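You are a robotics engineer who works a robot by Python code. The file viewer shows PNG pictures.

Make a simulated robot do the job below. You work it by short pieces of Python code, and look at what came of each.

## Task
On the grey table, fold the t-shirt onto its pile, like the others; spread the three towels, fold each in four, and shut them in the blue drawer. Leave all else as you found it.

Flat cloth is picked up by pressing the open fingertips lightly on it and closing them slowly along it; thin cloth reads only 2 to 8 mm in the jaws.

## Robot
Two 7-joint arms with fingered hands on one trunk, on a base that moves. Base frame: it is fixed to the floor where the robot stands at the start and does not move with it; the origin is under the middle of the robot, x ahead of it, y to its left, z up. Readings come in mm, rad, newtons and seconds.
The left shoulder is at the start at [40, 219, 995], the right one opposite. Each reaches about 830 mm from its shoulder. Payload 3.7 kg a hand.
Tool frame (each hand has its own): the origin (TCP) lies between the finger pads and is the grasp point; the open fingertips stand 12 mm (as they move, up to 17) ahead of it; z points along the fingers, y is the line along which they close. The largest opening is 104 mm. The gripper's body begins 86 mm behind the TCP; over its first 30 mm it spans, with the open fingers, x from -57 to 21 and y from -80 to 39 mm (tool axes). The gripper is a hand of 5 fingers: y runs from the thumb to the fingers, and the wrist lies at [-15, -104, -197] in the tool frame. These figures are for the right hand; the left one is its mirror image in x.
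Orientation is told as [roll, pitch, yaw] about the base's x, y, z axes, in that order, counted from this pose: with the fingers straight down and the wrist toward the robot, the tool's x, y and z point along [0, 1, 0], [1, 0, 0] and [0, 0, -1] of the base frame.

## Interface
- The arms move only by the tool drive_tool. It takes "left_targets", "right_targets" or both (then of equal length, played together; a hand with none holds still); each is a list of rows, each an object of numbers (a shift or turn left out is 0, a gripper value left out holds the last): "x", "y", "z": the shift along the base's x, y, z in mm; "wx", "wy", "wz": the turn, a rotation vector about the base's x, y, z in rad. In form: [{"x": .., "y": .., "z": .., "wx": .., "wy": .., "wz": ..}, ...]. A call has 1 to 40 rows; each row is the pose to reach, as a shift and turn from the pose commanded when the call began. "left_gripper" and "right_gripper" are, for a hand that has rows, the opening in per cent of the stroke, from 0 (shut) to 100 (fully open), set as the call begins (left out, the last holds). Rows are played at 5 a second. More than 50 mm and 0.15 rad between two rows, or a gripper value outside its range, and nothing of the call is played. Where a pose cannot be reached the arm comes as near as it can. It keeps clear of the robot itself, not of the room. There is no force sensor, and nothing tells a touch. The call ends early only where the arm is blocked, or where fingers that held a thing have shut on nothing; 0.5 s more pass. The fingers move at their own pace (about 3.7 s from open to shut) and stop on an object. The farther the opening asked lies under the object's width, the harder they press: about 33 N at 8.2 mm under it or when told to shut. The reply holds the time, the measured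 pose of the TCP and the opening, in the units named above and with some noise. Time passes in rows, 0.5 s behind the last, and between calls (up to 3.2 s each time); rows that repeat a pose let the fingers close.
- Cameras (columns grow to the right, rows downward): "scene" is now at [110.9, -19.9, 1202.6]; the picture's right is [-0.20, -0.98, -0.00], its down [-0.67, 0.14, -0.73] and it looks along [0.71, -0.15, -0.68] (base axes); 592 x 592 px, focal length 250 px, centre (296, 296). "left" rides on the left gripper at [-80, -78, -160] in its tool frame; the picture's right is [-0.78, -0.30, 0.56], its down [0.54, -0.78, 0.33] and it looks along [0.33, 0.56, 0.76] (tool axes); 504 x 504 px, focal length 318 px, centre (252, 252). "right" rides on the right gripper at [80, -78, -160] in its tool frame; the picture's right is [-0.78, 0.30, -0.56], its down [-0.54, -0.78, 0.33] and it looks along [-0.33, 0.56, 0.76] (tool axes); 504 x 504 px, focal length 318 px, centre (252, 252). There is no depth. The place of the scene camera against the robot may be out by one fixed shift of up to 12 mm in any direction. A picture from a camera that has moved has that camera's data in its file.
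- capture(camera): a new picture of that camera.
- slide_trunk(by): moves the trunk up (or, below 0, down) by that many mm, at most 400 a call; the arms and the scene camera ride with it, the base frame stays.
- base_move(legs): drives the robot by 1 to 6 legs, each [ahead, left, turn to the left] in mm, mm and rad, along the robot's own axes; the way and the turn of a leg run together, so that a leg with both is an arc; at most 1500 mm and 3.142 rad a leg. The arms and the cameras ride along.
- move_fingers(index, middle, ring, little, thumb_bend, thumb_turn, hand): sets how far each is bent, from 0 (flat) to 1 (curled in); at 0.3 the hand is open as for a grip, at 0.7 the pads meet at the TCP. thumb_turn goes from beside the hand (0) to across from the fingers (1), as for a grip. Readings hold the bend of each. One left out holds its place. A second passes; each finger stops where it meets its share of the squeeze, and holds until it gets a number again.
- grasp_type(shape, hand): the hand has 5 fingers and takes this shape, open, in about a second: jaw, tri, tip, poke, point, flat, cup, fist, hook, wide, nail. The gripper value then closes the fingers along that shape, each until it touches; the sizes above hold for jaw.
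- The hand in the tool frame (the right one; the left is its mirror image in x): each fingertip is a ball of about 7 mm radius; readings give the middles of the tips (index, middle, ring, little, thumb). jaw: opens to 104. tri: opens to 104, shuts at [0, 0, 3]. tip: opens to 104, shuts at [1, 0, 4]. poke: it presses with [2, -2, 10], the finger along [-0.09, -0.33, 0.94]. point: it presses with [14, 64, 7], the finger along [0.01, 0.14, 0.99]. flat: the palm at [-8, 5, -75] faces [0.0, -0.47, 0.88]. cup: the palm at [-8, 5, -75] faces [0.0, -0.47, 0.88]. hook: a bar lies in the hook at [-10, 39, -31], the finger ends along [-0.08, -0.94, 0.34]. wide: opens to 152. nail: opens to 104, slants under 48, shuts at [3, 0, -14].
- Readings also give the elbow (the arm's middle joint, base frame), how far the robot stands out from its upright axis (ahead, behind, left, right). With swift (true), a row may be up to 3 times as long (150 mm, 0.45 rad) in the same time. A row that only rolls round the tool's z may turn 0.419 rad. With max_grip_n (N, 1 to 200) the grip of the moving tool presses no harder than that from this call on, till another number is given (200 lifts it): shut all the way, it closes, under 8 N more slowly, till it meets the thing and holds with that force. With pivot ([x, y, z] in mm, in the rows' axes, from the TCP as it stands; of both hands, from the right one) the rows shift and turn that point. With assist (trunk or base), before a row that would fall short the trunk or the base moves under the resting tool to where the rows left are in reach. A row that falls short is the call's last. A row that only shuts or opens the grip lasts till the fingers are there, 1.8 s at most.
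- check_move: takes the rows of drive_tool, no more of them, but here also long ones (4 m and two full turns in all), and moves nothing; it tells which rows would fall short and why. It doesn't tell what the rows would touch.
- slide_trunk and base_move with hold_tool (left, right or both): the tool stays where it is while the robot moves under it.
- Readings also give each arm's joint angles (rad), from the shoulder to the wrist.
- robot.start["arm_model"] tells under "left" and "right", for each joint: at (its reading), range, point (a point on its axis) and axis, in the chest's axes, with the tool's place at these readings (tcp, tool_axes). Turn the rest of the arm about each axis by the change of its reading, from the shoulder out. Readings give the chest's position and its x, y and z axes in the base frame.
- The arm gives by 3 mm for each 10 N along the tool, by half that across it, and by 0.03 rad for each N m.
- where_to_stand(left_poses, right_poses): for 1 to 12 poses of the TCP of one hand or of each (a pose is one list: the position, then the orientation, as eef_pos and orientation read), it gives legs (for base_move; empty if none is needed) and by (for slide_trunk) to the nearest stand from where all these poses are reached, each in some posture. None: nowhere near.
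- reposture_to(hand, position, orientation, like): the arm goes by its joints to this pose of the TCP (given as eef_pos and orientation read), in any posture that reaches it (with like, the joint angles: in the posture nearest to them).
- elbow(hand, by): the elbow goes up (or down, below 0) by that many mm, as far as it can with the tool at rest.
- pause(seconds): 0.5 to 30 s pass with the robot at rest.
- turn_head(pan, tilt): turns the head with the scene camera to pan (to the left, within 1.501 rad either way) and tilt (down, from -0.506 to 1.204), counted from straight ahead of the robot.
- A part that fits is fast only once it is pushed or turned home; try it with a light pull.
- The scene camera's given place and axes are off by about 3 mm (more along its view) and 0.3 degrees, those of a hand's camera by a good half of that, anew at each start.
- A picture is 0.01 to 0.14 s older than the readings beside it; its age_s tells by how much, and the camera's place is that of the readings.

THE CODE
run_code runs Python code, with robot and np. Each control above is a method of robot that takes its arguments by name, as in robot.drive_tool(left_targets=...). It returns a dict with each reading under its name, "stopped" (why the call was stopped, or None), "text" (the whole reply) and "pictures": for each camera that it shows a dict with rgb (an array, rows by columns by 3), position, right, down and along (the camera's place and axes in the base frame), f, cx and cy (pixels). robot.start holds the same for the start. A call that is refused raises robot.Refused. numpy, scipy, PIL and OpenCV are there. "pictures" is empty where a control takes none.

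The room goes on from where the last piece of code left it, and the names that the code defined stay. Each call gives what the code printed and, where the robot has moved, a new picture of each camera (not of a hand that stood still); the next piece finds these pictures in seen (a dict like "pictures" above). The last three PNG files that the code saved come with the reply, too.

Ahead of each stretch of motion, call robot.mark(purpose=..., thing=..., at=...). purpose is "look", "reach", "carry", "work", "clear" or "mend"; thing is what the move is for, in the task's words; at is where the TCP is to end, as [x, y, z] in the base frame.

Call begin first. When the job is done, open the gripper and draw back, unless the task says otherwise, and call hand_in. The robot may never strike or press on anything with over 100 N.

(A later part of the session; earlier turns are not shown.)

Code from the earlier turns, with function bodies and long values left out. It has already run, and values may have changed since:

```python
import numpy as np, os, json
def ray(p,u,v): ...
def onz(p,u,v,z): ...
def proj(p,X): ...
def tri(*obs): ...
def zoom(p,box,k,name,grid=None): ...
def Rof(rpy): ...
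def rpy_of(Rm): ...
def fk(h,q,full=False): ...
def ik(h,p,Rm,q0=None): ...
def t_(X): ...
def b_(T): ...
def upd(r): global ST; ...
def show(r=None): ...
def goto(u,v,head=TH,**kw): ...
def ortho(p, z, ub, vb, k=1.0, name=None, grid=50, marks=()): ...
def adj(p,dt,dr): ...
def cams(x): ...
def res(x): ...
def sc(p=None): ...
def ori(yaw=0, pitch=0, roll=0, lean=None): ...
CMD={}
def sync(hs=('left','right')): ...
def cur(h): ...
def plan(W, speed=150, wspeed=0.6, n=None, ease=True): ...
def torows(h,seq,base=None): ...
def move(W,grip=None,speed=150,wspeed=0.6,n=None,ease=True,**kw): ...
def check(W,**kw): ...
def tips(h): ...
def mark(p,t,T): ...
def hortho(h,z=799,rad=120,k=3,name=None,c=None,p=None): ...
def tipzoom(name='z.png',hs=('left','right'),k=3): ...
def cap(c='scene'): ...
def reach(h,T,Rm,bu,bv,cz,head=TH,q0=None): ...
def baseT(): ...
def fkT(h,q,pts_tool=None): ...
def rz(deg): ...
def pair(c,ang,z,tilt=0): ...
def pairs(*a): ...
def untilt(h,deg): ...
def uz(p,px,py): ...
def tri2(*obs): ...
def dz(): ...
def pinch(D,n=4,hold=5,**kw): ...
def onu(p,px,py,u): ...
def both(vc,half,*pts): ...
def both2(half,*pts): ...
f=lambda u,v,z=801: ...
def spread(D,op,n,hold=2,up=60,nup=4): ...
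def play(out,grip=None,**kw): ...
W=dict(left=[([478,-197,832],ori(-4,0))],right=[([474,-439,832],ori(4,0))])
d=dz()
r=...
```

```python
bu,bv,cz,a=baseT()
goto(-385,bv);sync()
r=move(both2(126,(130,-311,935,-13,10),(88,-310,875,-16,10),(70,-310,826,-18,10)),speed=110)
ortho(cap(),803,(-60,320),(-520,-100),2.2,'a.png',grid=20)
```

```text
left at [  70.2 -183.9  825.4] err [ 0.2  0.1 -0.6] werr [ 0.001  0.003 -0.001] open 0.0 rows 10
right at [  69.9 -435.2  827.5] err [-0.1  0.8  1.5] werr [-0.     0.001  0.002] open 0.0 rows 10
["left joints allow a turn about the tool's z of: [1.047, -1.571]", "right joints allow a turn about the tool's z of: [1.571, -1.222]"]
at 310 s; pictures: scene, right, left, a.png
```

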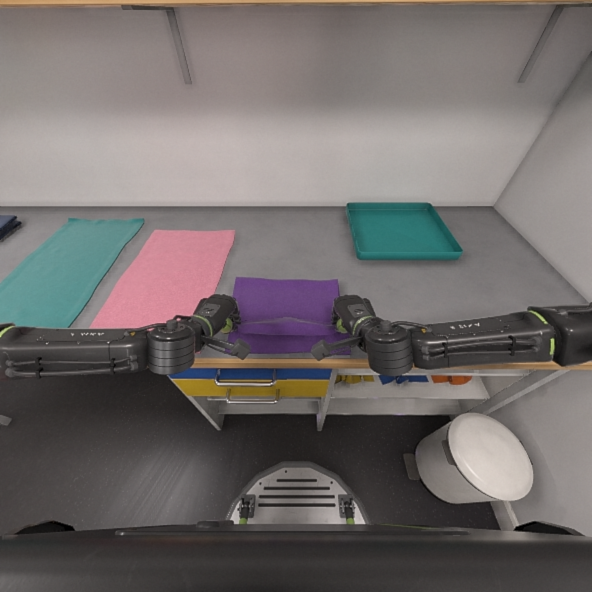

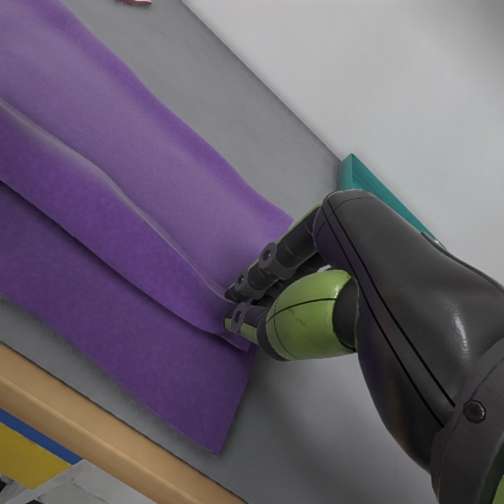

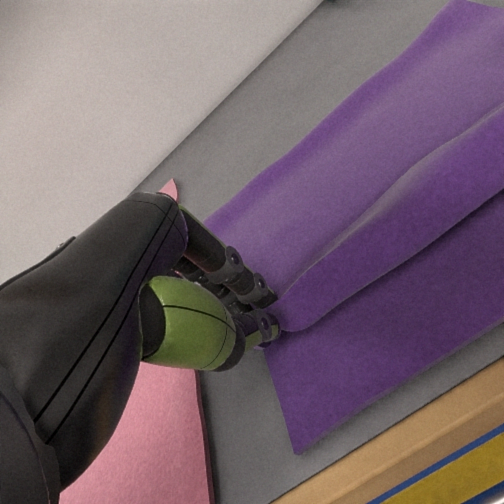

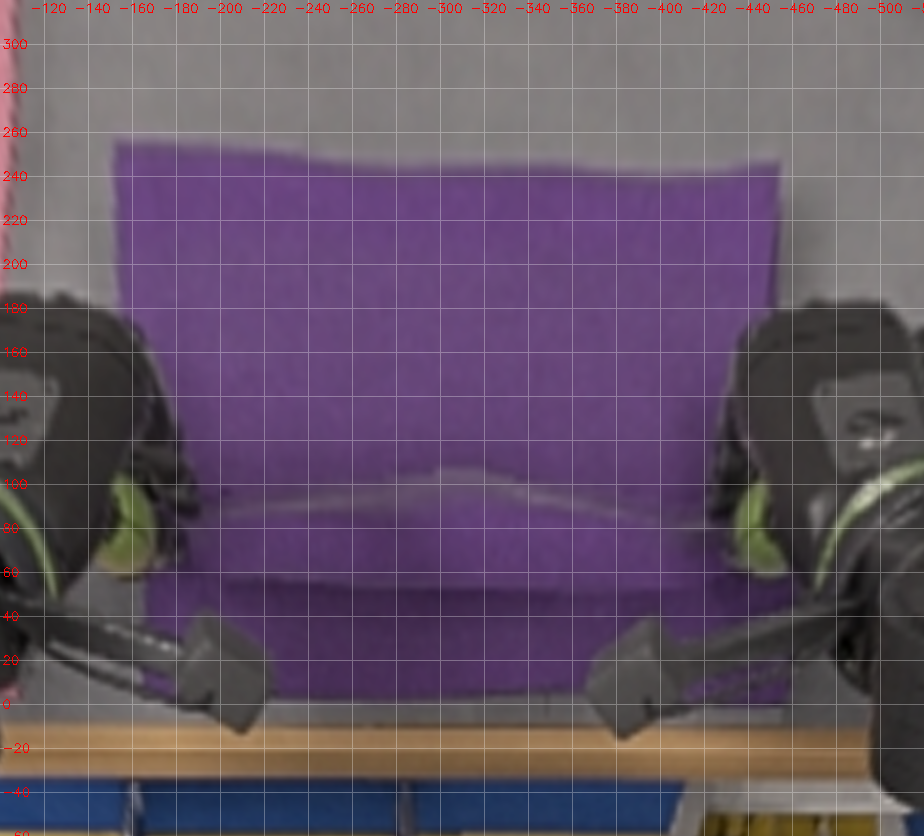

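```python
mark("clear","purple towel",[-15,-184,880])
W=both2(126,(73,-310,824,-10,10),(58,-310,822,0,10),(-8,-310,823,8,10),(-12,-310,880,8,14))
r=check(W)
if 'every row' in r['text']:
    r=move(W,grip=dict(left=34,right=34),speed=[5,35,60,100])
    ortho(cap(),803,(-60,320),(-520,-100),2.2,'a.png',grid=20)
```

```text
7 every row is in reach
left fingertips at the last pose, as now bent (base frame): [[726.0, -190.0, 874.0], [730.0, -173.0, 874.0], [733.0, -156.0, 880.0], [741.0, -144.0, 891.0], [715.0, -180.0, 877.0]]
right fingertips at the last pose, as now bent (base frame): [[708.0, -426.0, 874.0], [710.0, -444.0, 875.0], [710.0, -461.0, 880.0], [715.0, -476.0, 892.0], [696.0, -433.0, 877.0]]
left at [ -11.6 -183.6  879.3] err [ 0.4  0.4 -0.7] werr [-0.004  0.001  0.002] open 34.7 rows 15
right at [ -11.9 -435.4  879.9] err [ 0.1  0.6 -0.1] werr [ 0.002  0.001 -0.002] open 35.6 rows 15
["left joints allow a turn about the tool's z of: [4.014, -1.745]", "right joints allow a turn about the tool's z of: [2.269, -4.189]"]
at 314 s; pictures: scene, right, left, a.png
```

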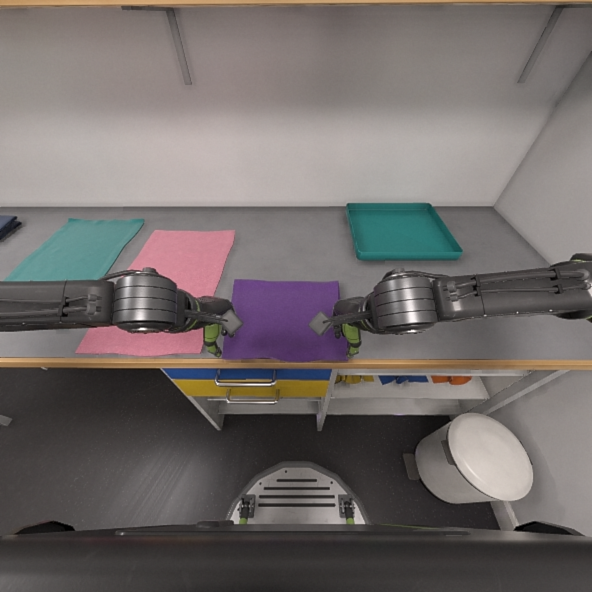

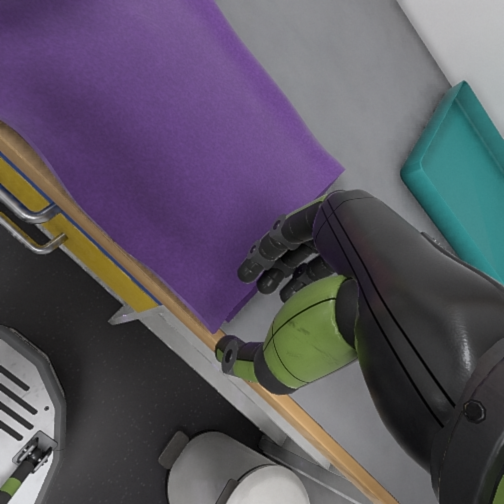

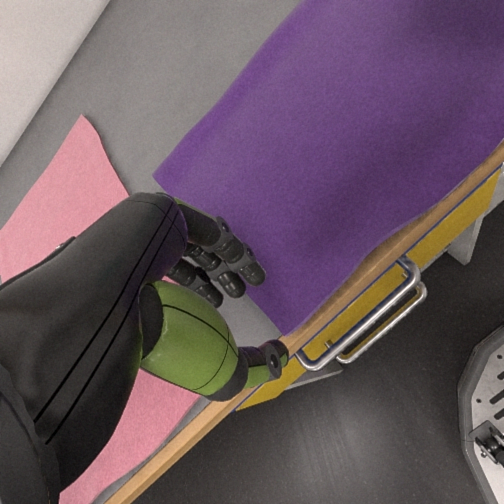

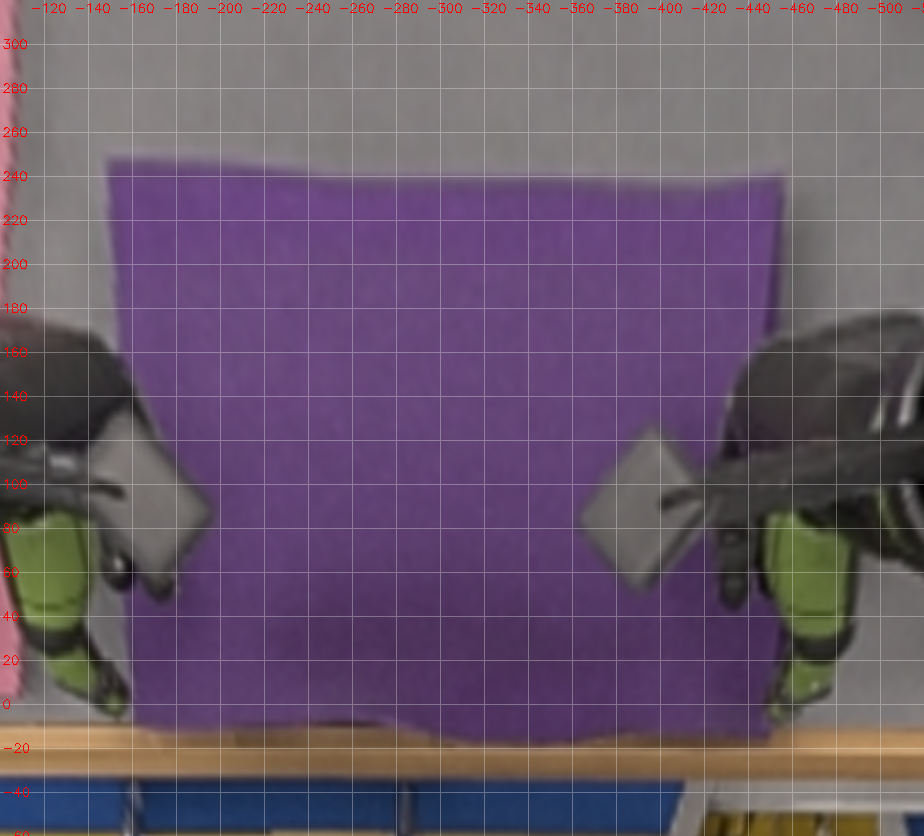

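```python
ortho(seen['right'],803,(-60,300),(-520,-200),2.6,'a.png',grid=20);ortho(seen['left'],803,(-60,300),(-420,-100),2.6,'b.png',grid=20)
zoom(seen['right'],(170,260,290,380),7,'c.png',10)
```

```text
at 314 s; pictures: a.png, b.png, c.png
```

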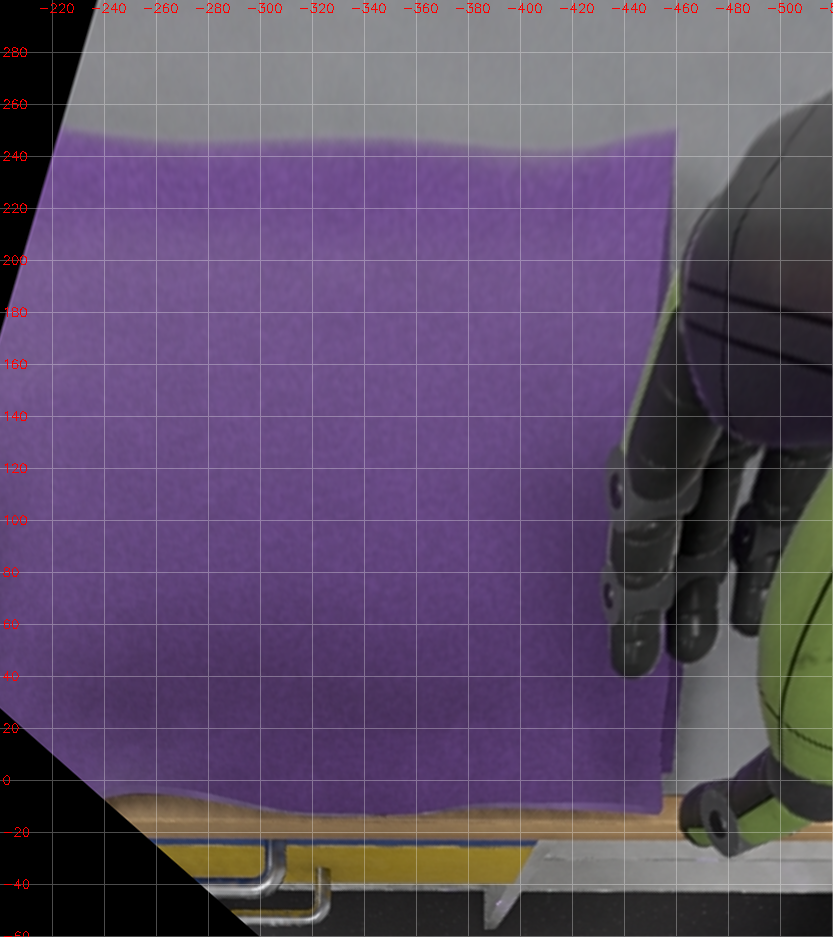

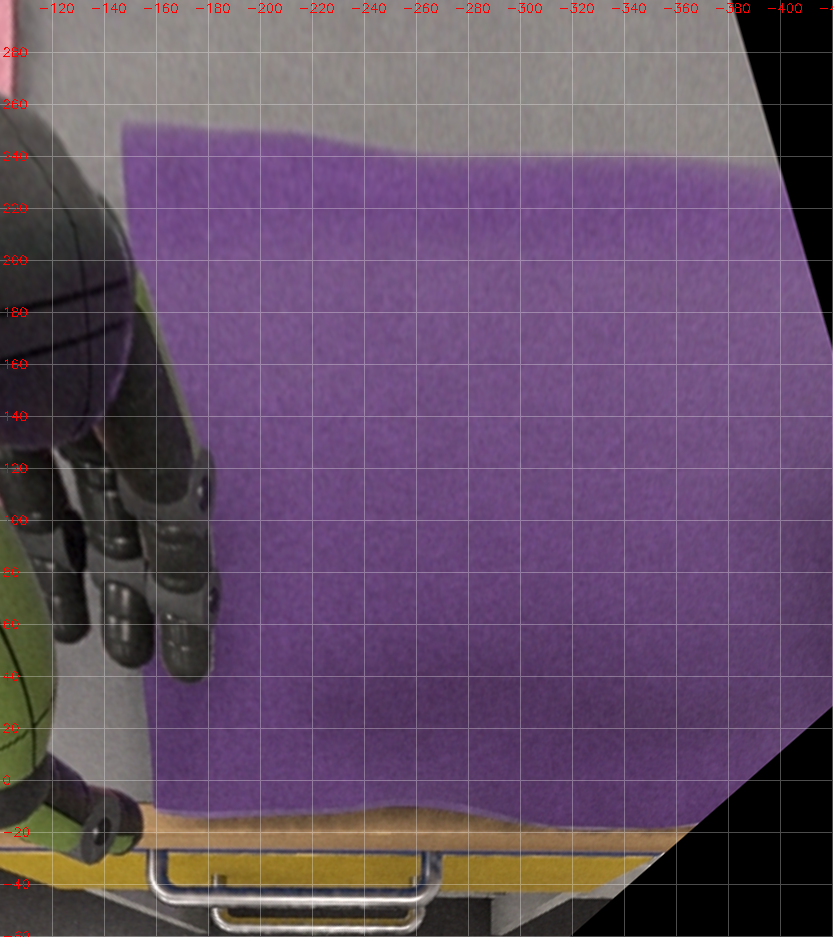

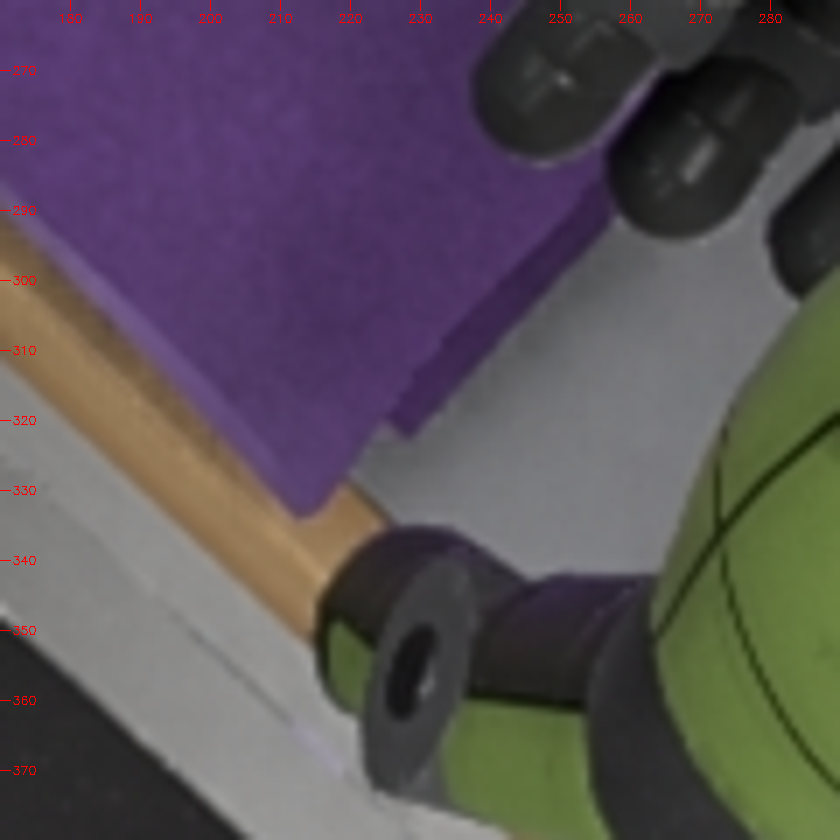

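```python
mark("reach","purple towel",[24,-426,812])
goto(-322,-312);sync()
W=dict(left=[([38,-290,885],ori(-50,4)),([25,-410,865],ori(-82)),([24,-426,836],None)],right=[([160,-420,885],ori(50,4)),([212,-426,865],ori(82)),([212,-426,836],None)])
W2=dict(left=[([24,-426,810],None),([24,-315,905],None),([24,-238,828],ori(-82,lean=[-16,0,0])),([24,-165,826],ori(-82,lean=[8,0,0]))],right=[([212,-426,810],None),([212,-315,905],None),([212,-232,828],ori(82,lean=[-16,0,0])),([212,-160,826],ori(82,lean=[8,0,0]))])
r=check({h:W[h]+W2[h] for h in W})
if 'every row' in r['text']:
    r=move(W,grip=dict(left=38,right=38),speed=[160,150,70],wspeed=.7)
    hortho('left',z=803,name='a.png',p=cap('left'),rad=70,k=4);hortho('right',z=805,name='b.png',p=cap('right'),rad=70,k=4)
```

```text
25 every row is in reach
left fingertips at the last pose, as now bent (base frame): [[756.0, -190.0, 819.0], [773.0, -190.0, 819.0], [790.0, -189.0, 823.0], [805.0, -192.0, 835.0], [759.0, -140.0, 827.0]]
right fingertips at the last pose, as now bent (base frame): [[950.0, -151.0, 825.0], [965.0, -154.0, 825.0], [982.0, -158.0, 829.0], [997.0, -161.0, 840.0], [944.0, -201.0, 819.0]]
left at [  23.6 -425.5  835.5] err [-0.4  0.5 -0.5] werr [ 0.003  0.002 -0.004] open 37.9 rows 13
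right at [ 213.  -425.8  835.3] err [ 1.   0.2 -0.7] werr [ 0.007 -0.001  0.004] open 39.2 rows 13
["left joints allow a turn about the tool's z of: [2.618, -2.618]", "right joints allow a turn about the tool's z of: [3.84, -1.396]"]
at 319 s; pictures: scene, right, left, a.png, b.png
```

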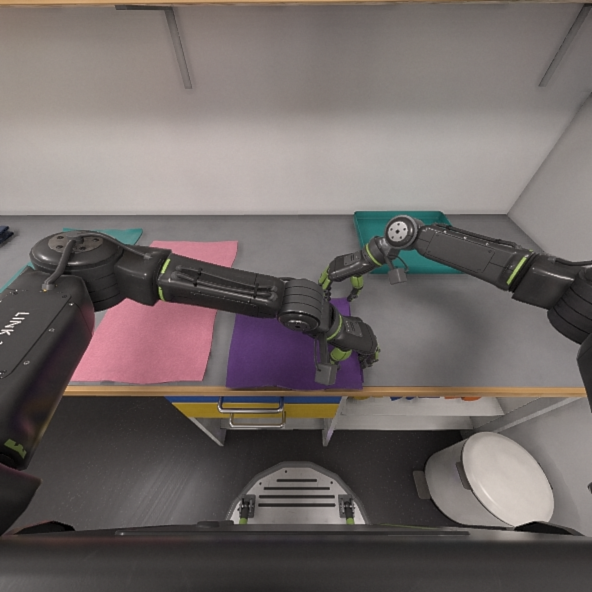

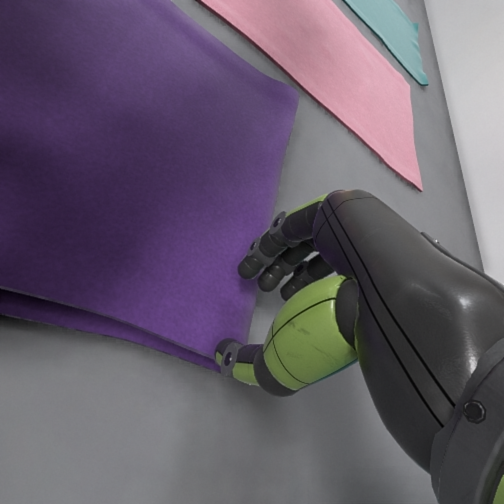

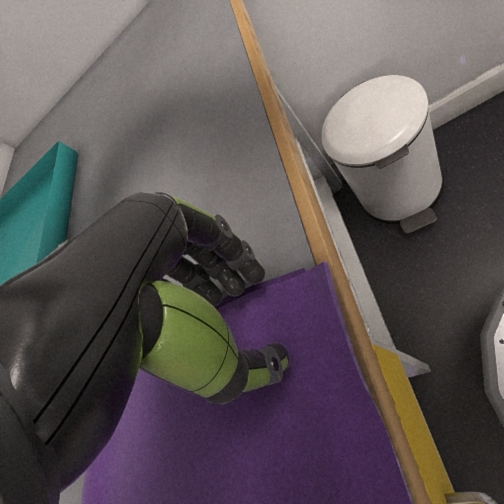

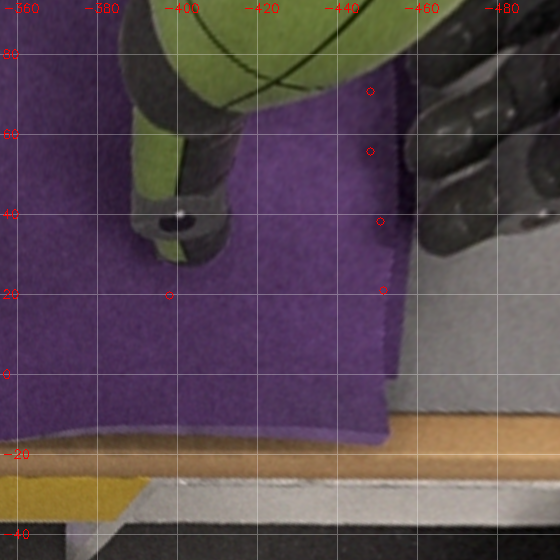

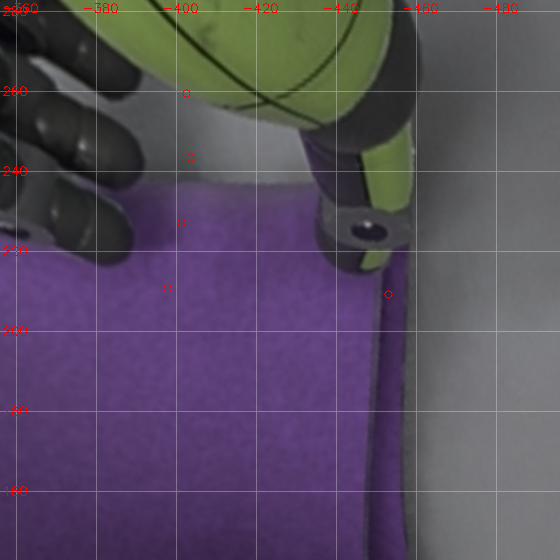

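```python
r=move(dict(left=[([20,-423,808.5],None)],right=[([211,-423,809],None)]),speed=35)
d=dz();print(d)
if min(d)>0.8 and max(d)<7:
    r=pinch(dict(left=[-2,14,min(0.5,d[0]-3.5)],right=[2,17,min(0.5,d[1]-3.5)]),n=4,hold=5)
    mark("work","purple towel",[20,-238,828])
    r=move(dict(left=[([19,-395,850],None),([19,-362,885],None),([19,-315,900],ori(-82,lean=[-7,0,0]))],right=[([213,-393,850],None),([213,-360,885],None),([213,-312,900],ori(82,lean=[-7,0,0]))]),speed=100)
```

```text
left at [  20.4 -424.1  813. ] err [ 0.4 -1.1  4.5] werr [ 0.001 -0.004 -0.003] open 39.1 rows 4
right at [ 211.8 -423.   813.3] err [0.8 0.  4.3] werr [ 0.008 -0.004  0.002] open 39.8 rows 4
["left joints allow a turn about the tool's z of: [2.618, -2.618]", "right joints allow a turn about the tool's z of: [0.524, -1.222]"]
[np.float64(4.5), np.float64(4.3)]
left at [  18.2 -410.   813.6] err [ 0.2 -1.   4.6] werr [-0.002 -0.004 -0.005] open 1.7 rows 9
right at [ 213.  -405.3  812.8] err [0.  0.7 3.3] werr [ 0.005 -0.002  0.002] open 0.8 rows 9
["left joints allow a turn about the tool's z of: [3.142, -2.618]", "right joints allow a turn about the tool's z of: [0.524, -1.222]"]
left at [  19.3 -313.8  900.5] err [0.3 1.2 0.5] werr [ 0.004  0.002 -0.004] open 0.0 rows 8
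right at [ 213.3 -311.9  899.5] err [ 0.3  0.1 -0.5] werr [ 0.005  0.004 -0.001] open 0.0 rows 8
["left joints allow a turn about the tool's z of: [3.316, -2.443]", "right joints allow a turn about the tool's z of: [3.142, -0.873]"]
at 325 s; pictures: scene, right, left
```

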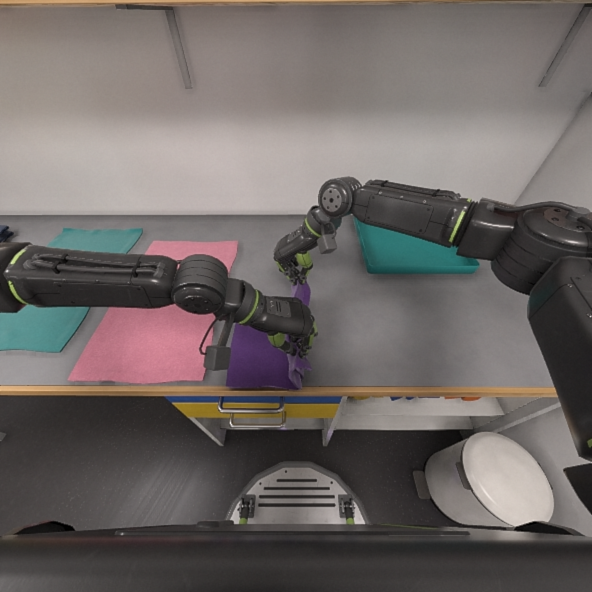

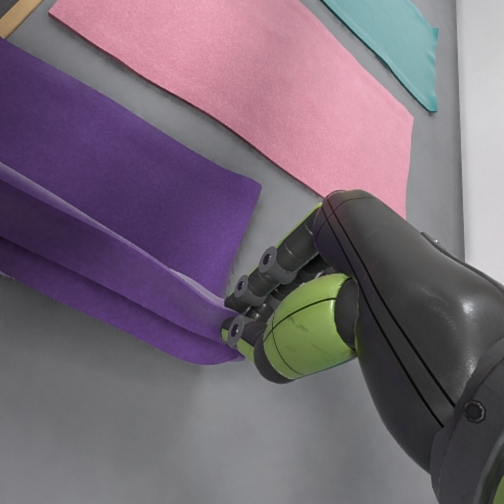

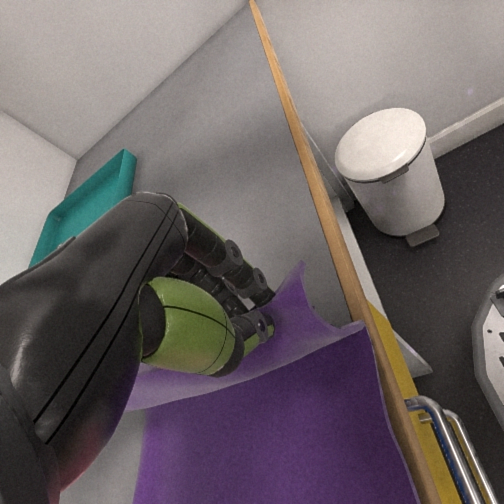

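```python
def side(un,uf,sgn,*pts,dv=0):
    # sgn=+1: fold toward +v (left hand near, right far); -1 mirrored
    n,f=('left','right') if sgn>0 else ('right','left')
    W={n:[],f:[]}
    for v,z,ln in pts:
        for h,u,d in((n,un,0),(f,uf,dv)):
            W[h].append(([u,v+d,z],ori(-82 if h=='left' else 82,lean=[-sgn*ln,0,0])))
    return W
r=move(side(19,213,1,(-270,888,12),(-244,858,16),(-236,831,17),dv=4),speed=85)
p=cap();ortho(p,808,(-60,320),(-480,-60),2.2,'a.png',grid=20)
```

```text
left at [  18.9 -233.1  832.5] err [-0.1  2.9  1.5] werr [ 0.002 -0.002 -0.003] open 0.0 rows 7
right at [ 212.7 -229.9  831.3] err [-0.3  2.1  0.3] werr [ 0.004  0.004 -0.003] open 0.0 rows 7
["left joints allow a turn about the tool's z of: [3.316, 0.0]", "right joints allow a turn about the tool's z of: [1.92, -0.349]"]
at 327 s; pictures: scene, right, left, a.png
```

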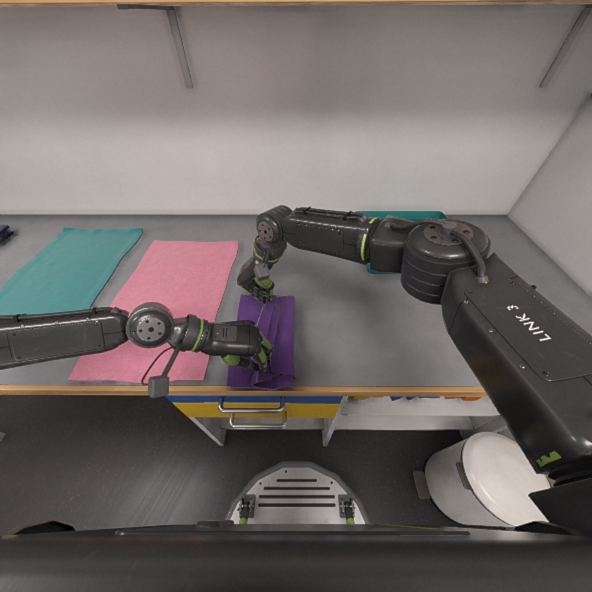

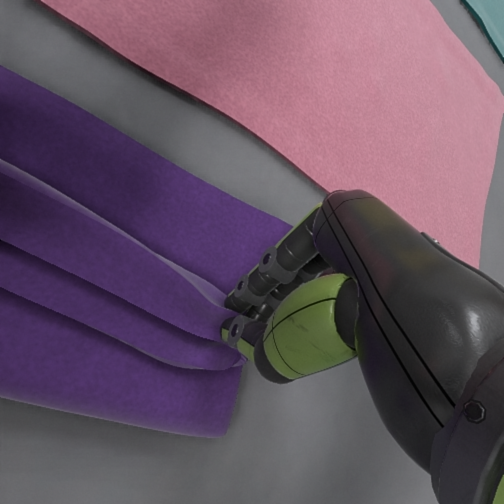

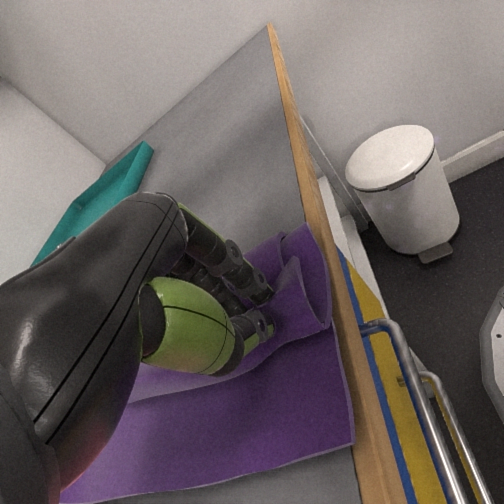

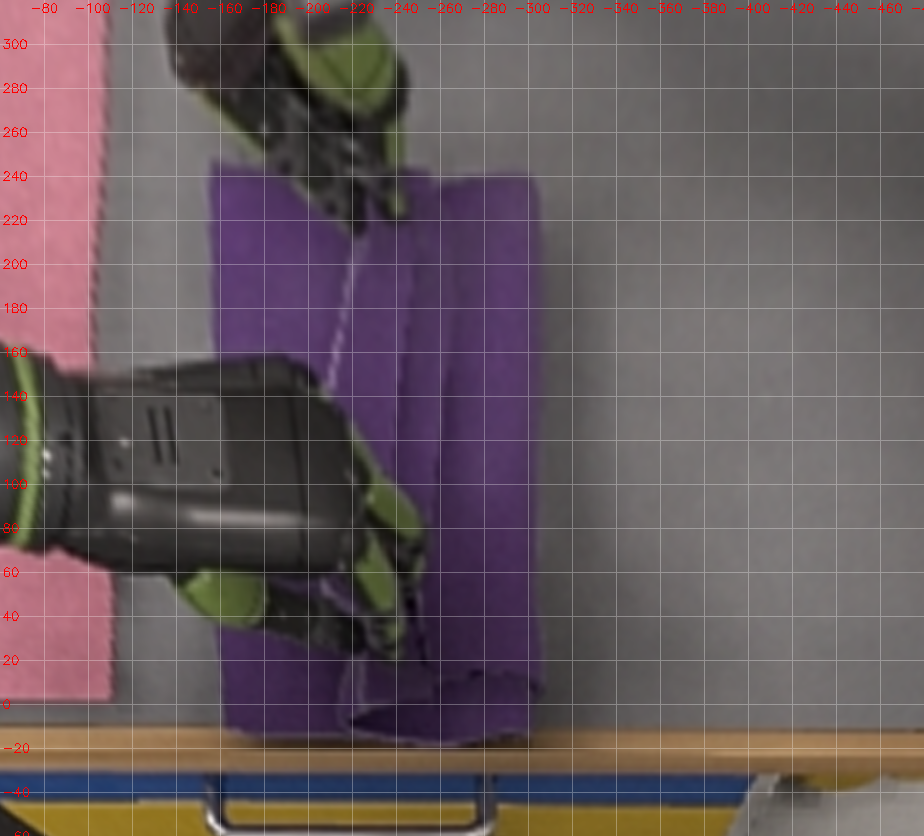

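```python
mark("clear","purple towel",[19,-155,890])
W=side(19,213,1,(-239,830,10),(-226,827,0),(-160,827,-8),(-156,890,-4),dv=4)
r=move(W,grip=dict(left=34,right=34),speed=[5,35,60,100])
p=cap();ortho(p,810,(-60,320),(-480,-60),2.2,'a.png',grid=20)
```

```text
left at [  18.1 -156.4  889.3] err [-0.9 -0.4 -0.7] werr [-0.001  0.001  0.002] open 34.4 rows 14
right at [ 213.6 -152.3  889.4] err [ 0.6 -0.3 -0.6] werr [ 0.001 -0.003  0.002] open 35.8 rows 14
["left joints allow a turn about the tool's z of: [3.142, -0.698]", "right joints allow a turn about the tool's z of: [1.92, -0.349]"]
at 331 s; pictures: scene, right, left, a.png
```

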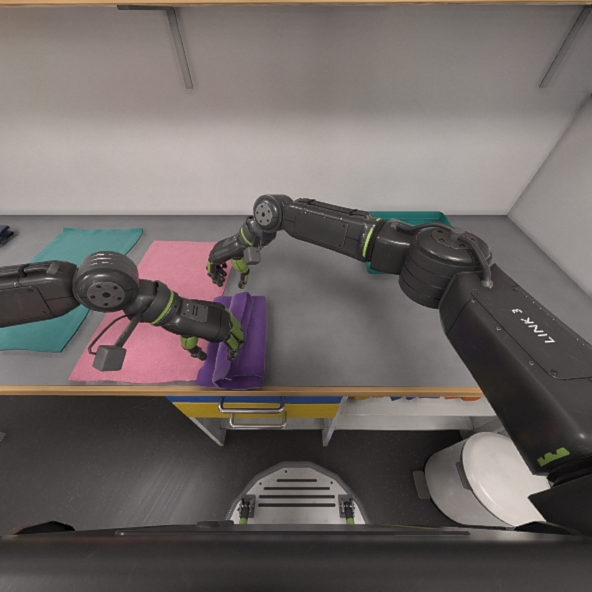

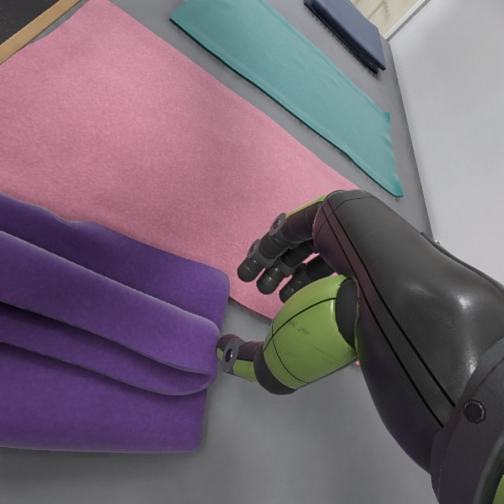

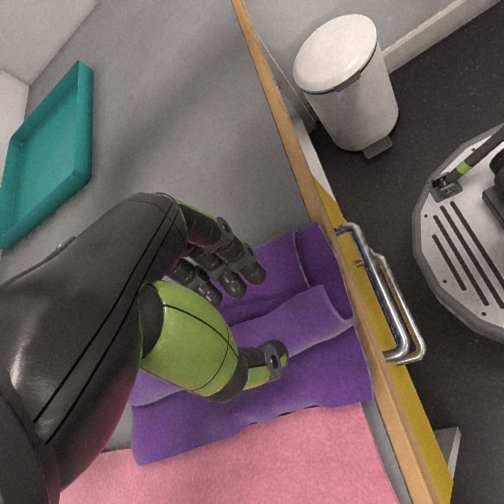

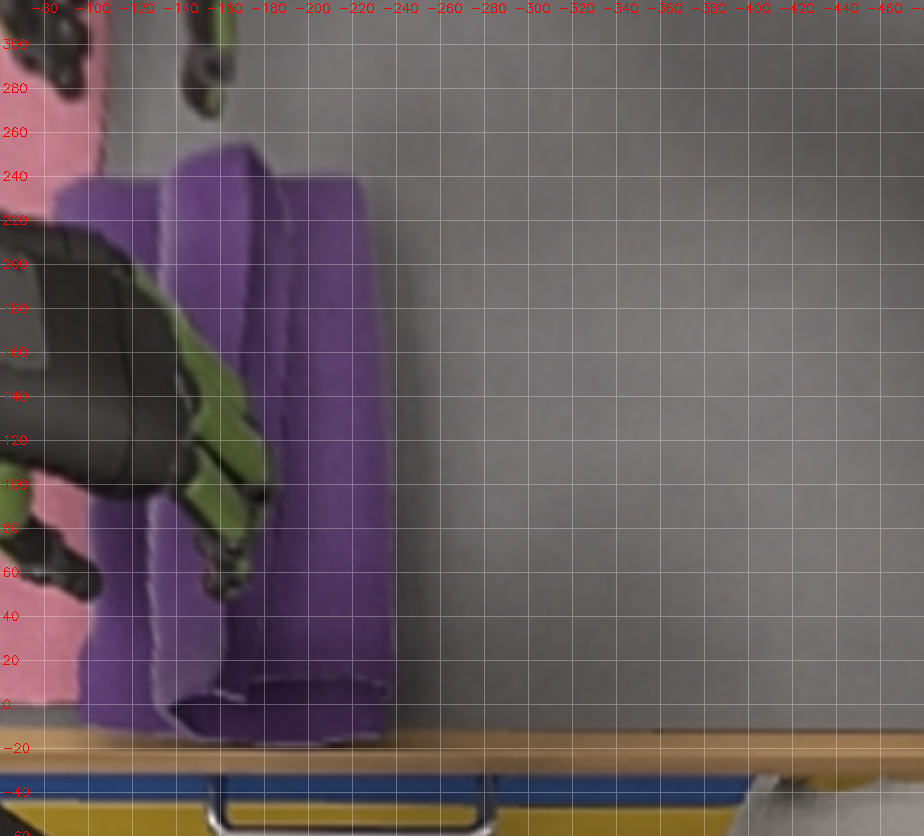

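```python
mark("mend","purple towel",[25,-197,814])
W=side(25,203,1,(-196,860,-3),(-198,836,-3),(-198,812,-3),dv=-2)
r=move(W,grip=dict(left=13,right=13),speed=[70,60,35])
print(dz())
```

```text
left at [  23.6 -199.8  819. ] err [-1.4 -1.8  7. ] werr [-0.004 -0.003  0.002] open 12.3 rows 10
right at [ 202.8 -199.1  820.2] err [-0.2  0.9  8.2] werr [ 0.01  -0.011  0.001] open 13.4 rows 10
["left joints allow a turn about the tool's z of: [3.316, -2.618]", "right joints allow a turn about the tool's z of: [0.175, -0.524]"]
[np.float64(7.0), np.float64(8.2)]
at 333 s; pictures: scene, right, left
```

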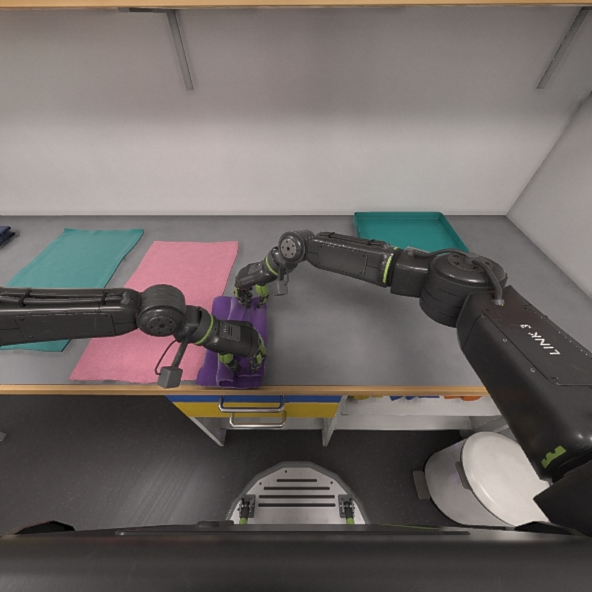

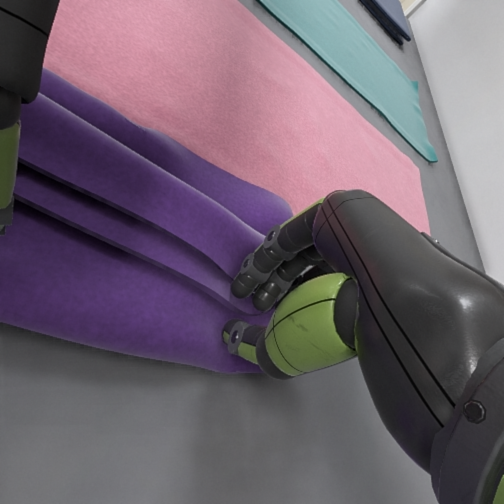

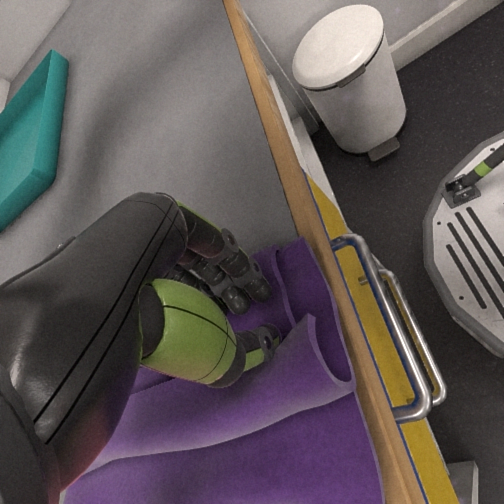

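```python
out={}
for h,z0 in(('left',4.5),('right',5.0)):
    p,Q=CMD[h]
    out[h]=[(p+np.array([0,0,z0+1.5*i/15]),Q) for i in range(16)]
r=play(out,grip=dict(left=100,right=100))
p=cap();ortho(p,810,(-60,320),(-480,-60),2.2,'a.png',grid=20)
```

```text
left at [  24.1 -197.3  818.1] err [-0.9  0.7  0.1] werr [ 0.002  0.001 -0.   ] open 92.0 rows 16
right at [ 202.7 -200.3  818.3] err [-0.3 -0.3 -0.2] werr [ 0.002 -0.003  0.002] open 100.9 rows 16
["left joints allow a turn about the tool's z of: [3.316, -2.618]", "right joints allow a turn about the tool's z of: [0.175, -0.524]"]
at 338 s; pictures: scene, right, left, a.png
```

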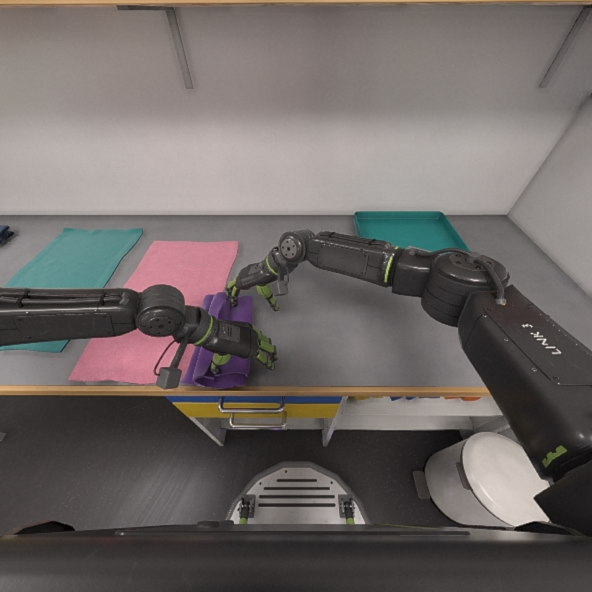

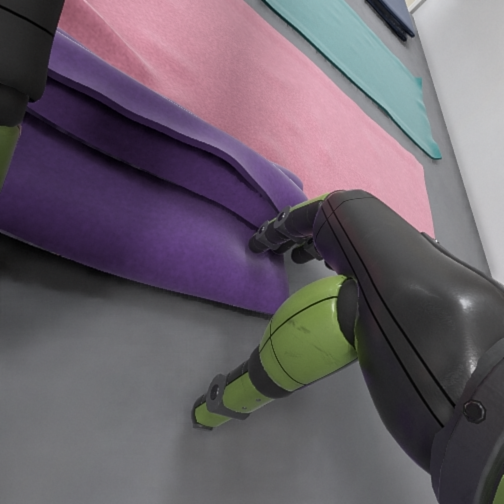

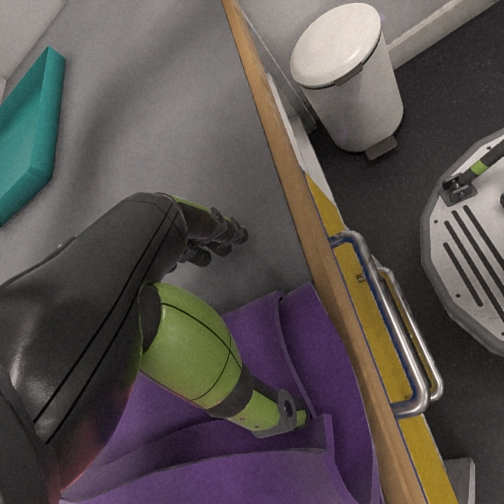

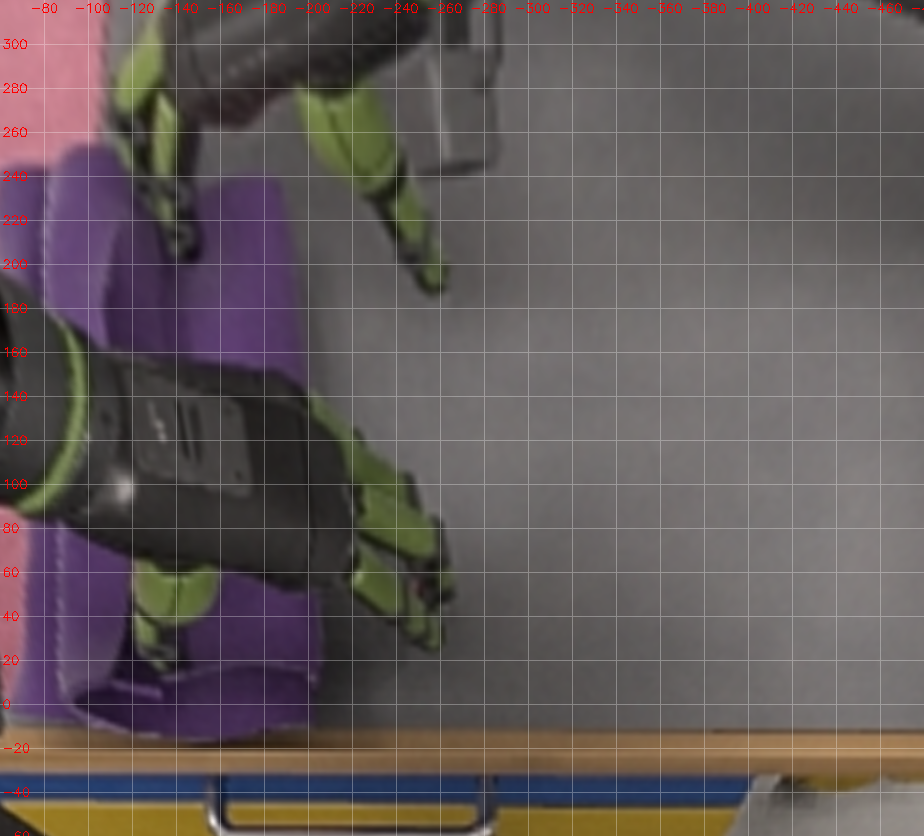

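```python
r=move(side(25,203,1,(-198,816.5,2),dv=-2),speed=10,n=2)
print(dz())
r=move(side(35,213,1,(-338,816.5,2),dv=-8),speed=70)
r=move(side(35,213,1,(-338,875,0),dv=-8),grip=dict(left=13,right=13),speed=90)
p=cap();ortho(p,808,(-60,320),(-480,0),2.2,'a.png',grid=20)
```

```text
left at [  24.2 -198.1  819.1] err [-0.8 -0.1  2.6] werr [ 0.007 -0.002 -0.003] open 93.2 rows 2
right at [ 202.8 -200.1  819.9] err [-0.2 -0.1  3.4] werr [ 0.011 -0.006  0.004] open 101.4 rows 2
["left joints allow a turn about the tool's z of: [3.316, -2.618]", "right joints allow a turn about the tool's z of: [0.349, -0.524]"]
[np.float64(2.6), np.float64(3.4)]
left at [  34.5 -337.5  818. ] err [-0.5  0.5  1.5] werr [ 0.01  -0.001  0.   ] open 93.4 rows 11
right at [ 212.6 -344.2  819.6] err [-0.4  1.8  3.1] werr [ 0.015 -0.002  0.005] open 100.8 rows 11
["left joints allow a turn about the tool's z of: [3.142, -2.618]", "right joints allow a turn about the tool's z of: [0.349, -1.047]"]
left at [  35.1 -337.8  875.1] err [0.1 0.2 0.1] werr [-0.     0.001  0.   ] open 26.0 rows 4
right at [ 212.9 -345.6  874.4] err [-0.1  0.4 -0.6] werr [ 0.002  0.002 -0.001] open 14.3 rows 4
["left joints allow a turn about the tool's z of: [3.142, -2.618]", "right joints allow a turn about the tool's z of: [3.491, -1.222]"]
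at 347 s; pictures: scene, right, left, a.png
```

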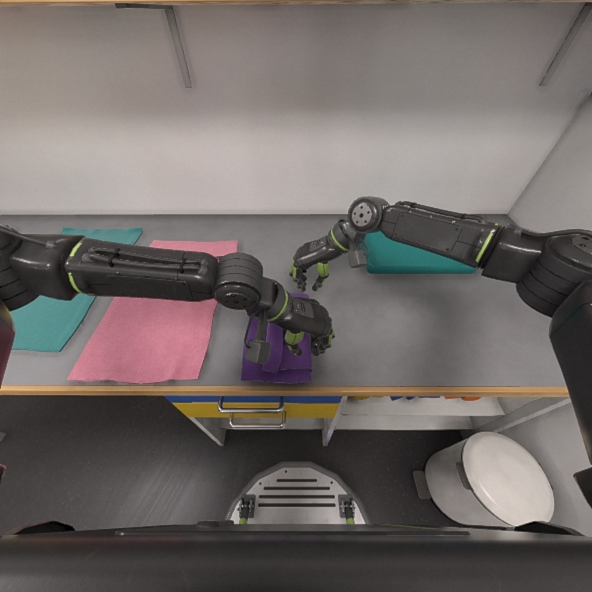

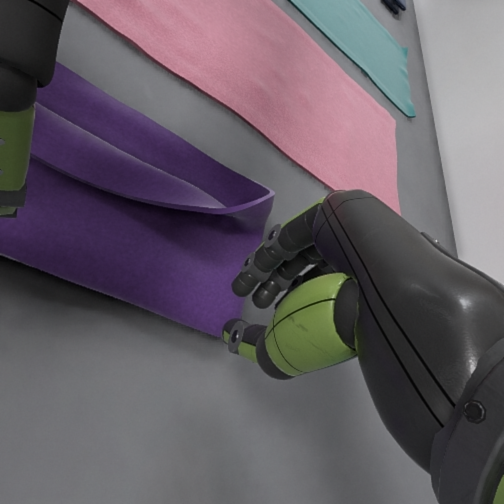

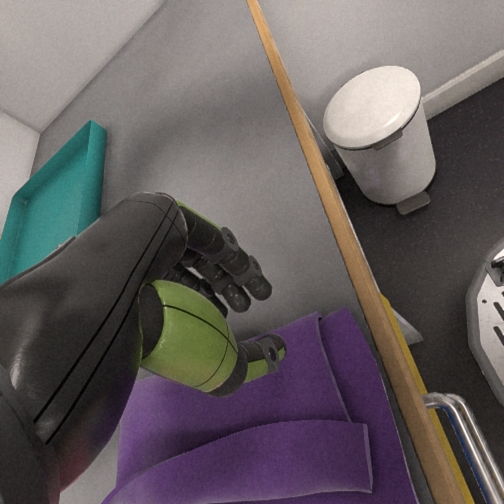

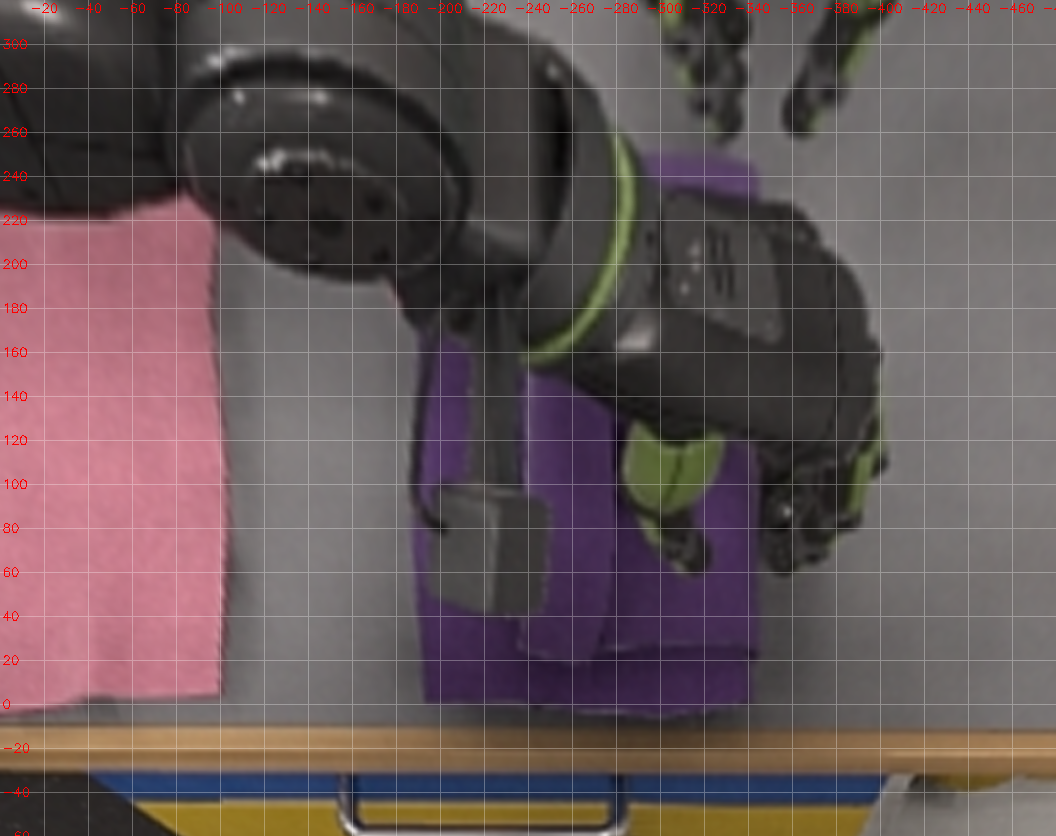

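```python
ortho(seen['right'],812,(-40,290),(-400,-130),3,'a.png',grid=20);ortho(seen['left'],812,(-40,290),(-400,-130),3,'b.png',grid=20)
zoom(seen['right'],(0,50,300,360),3.2,'c.png',20)
```

```text
at 347 s; pictures: a.png, b.png, c.png
```

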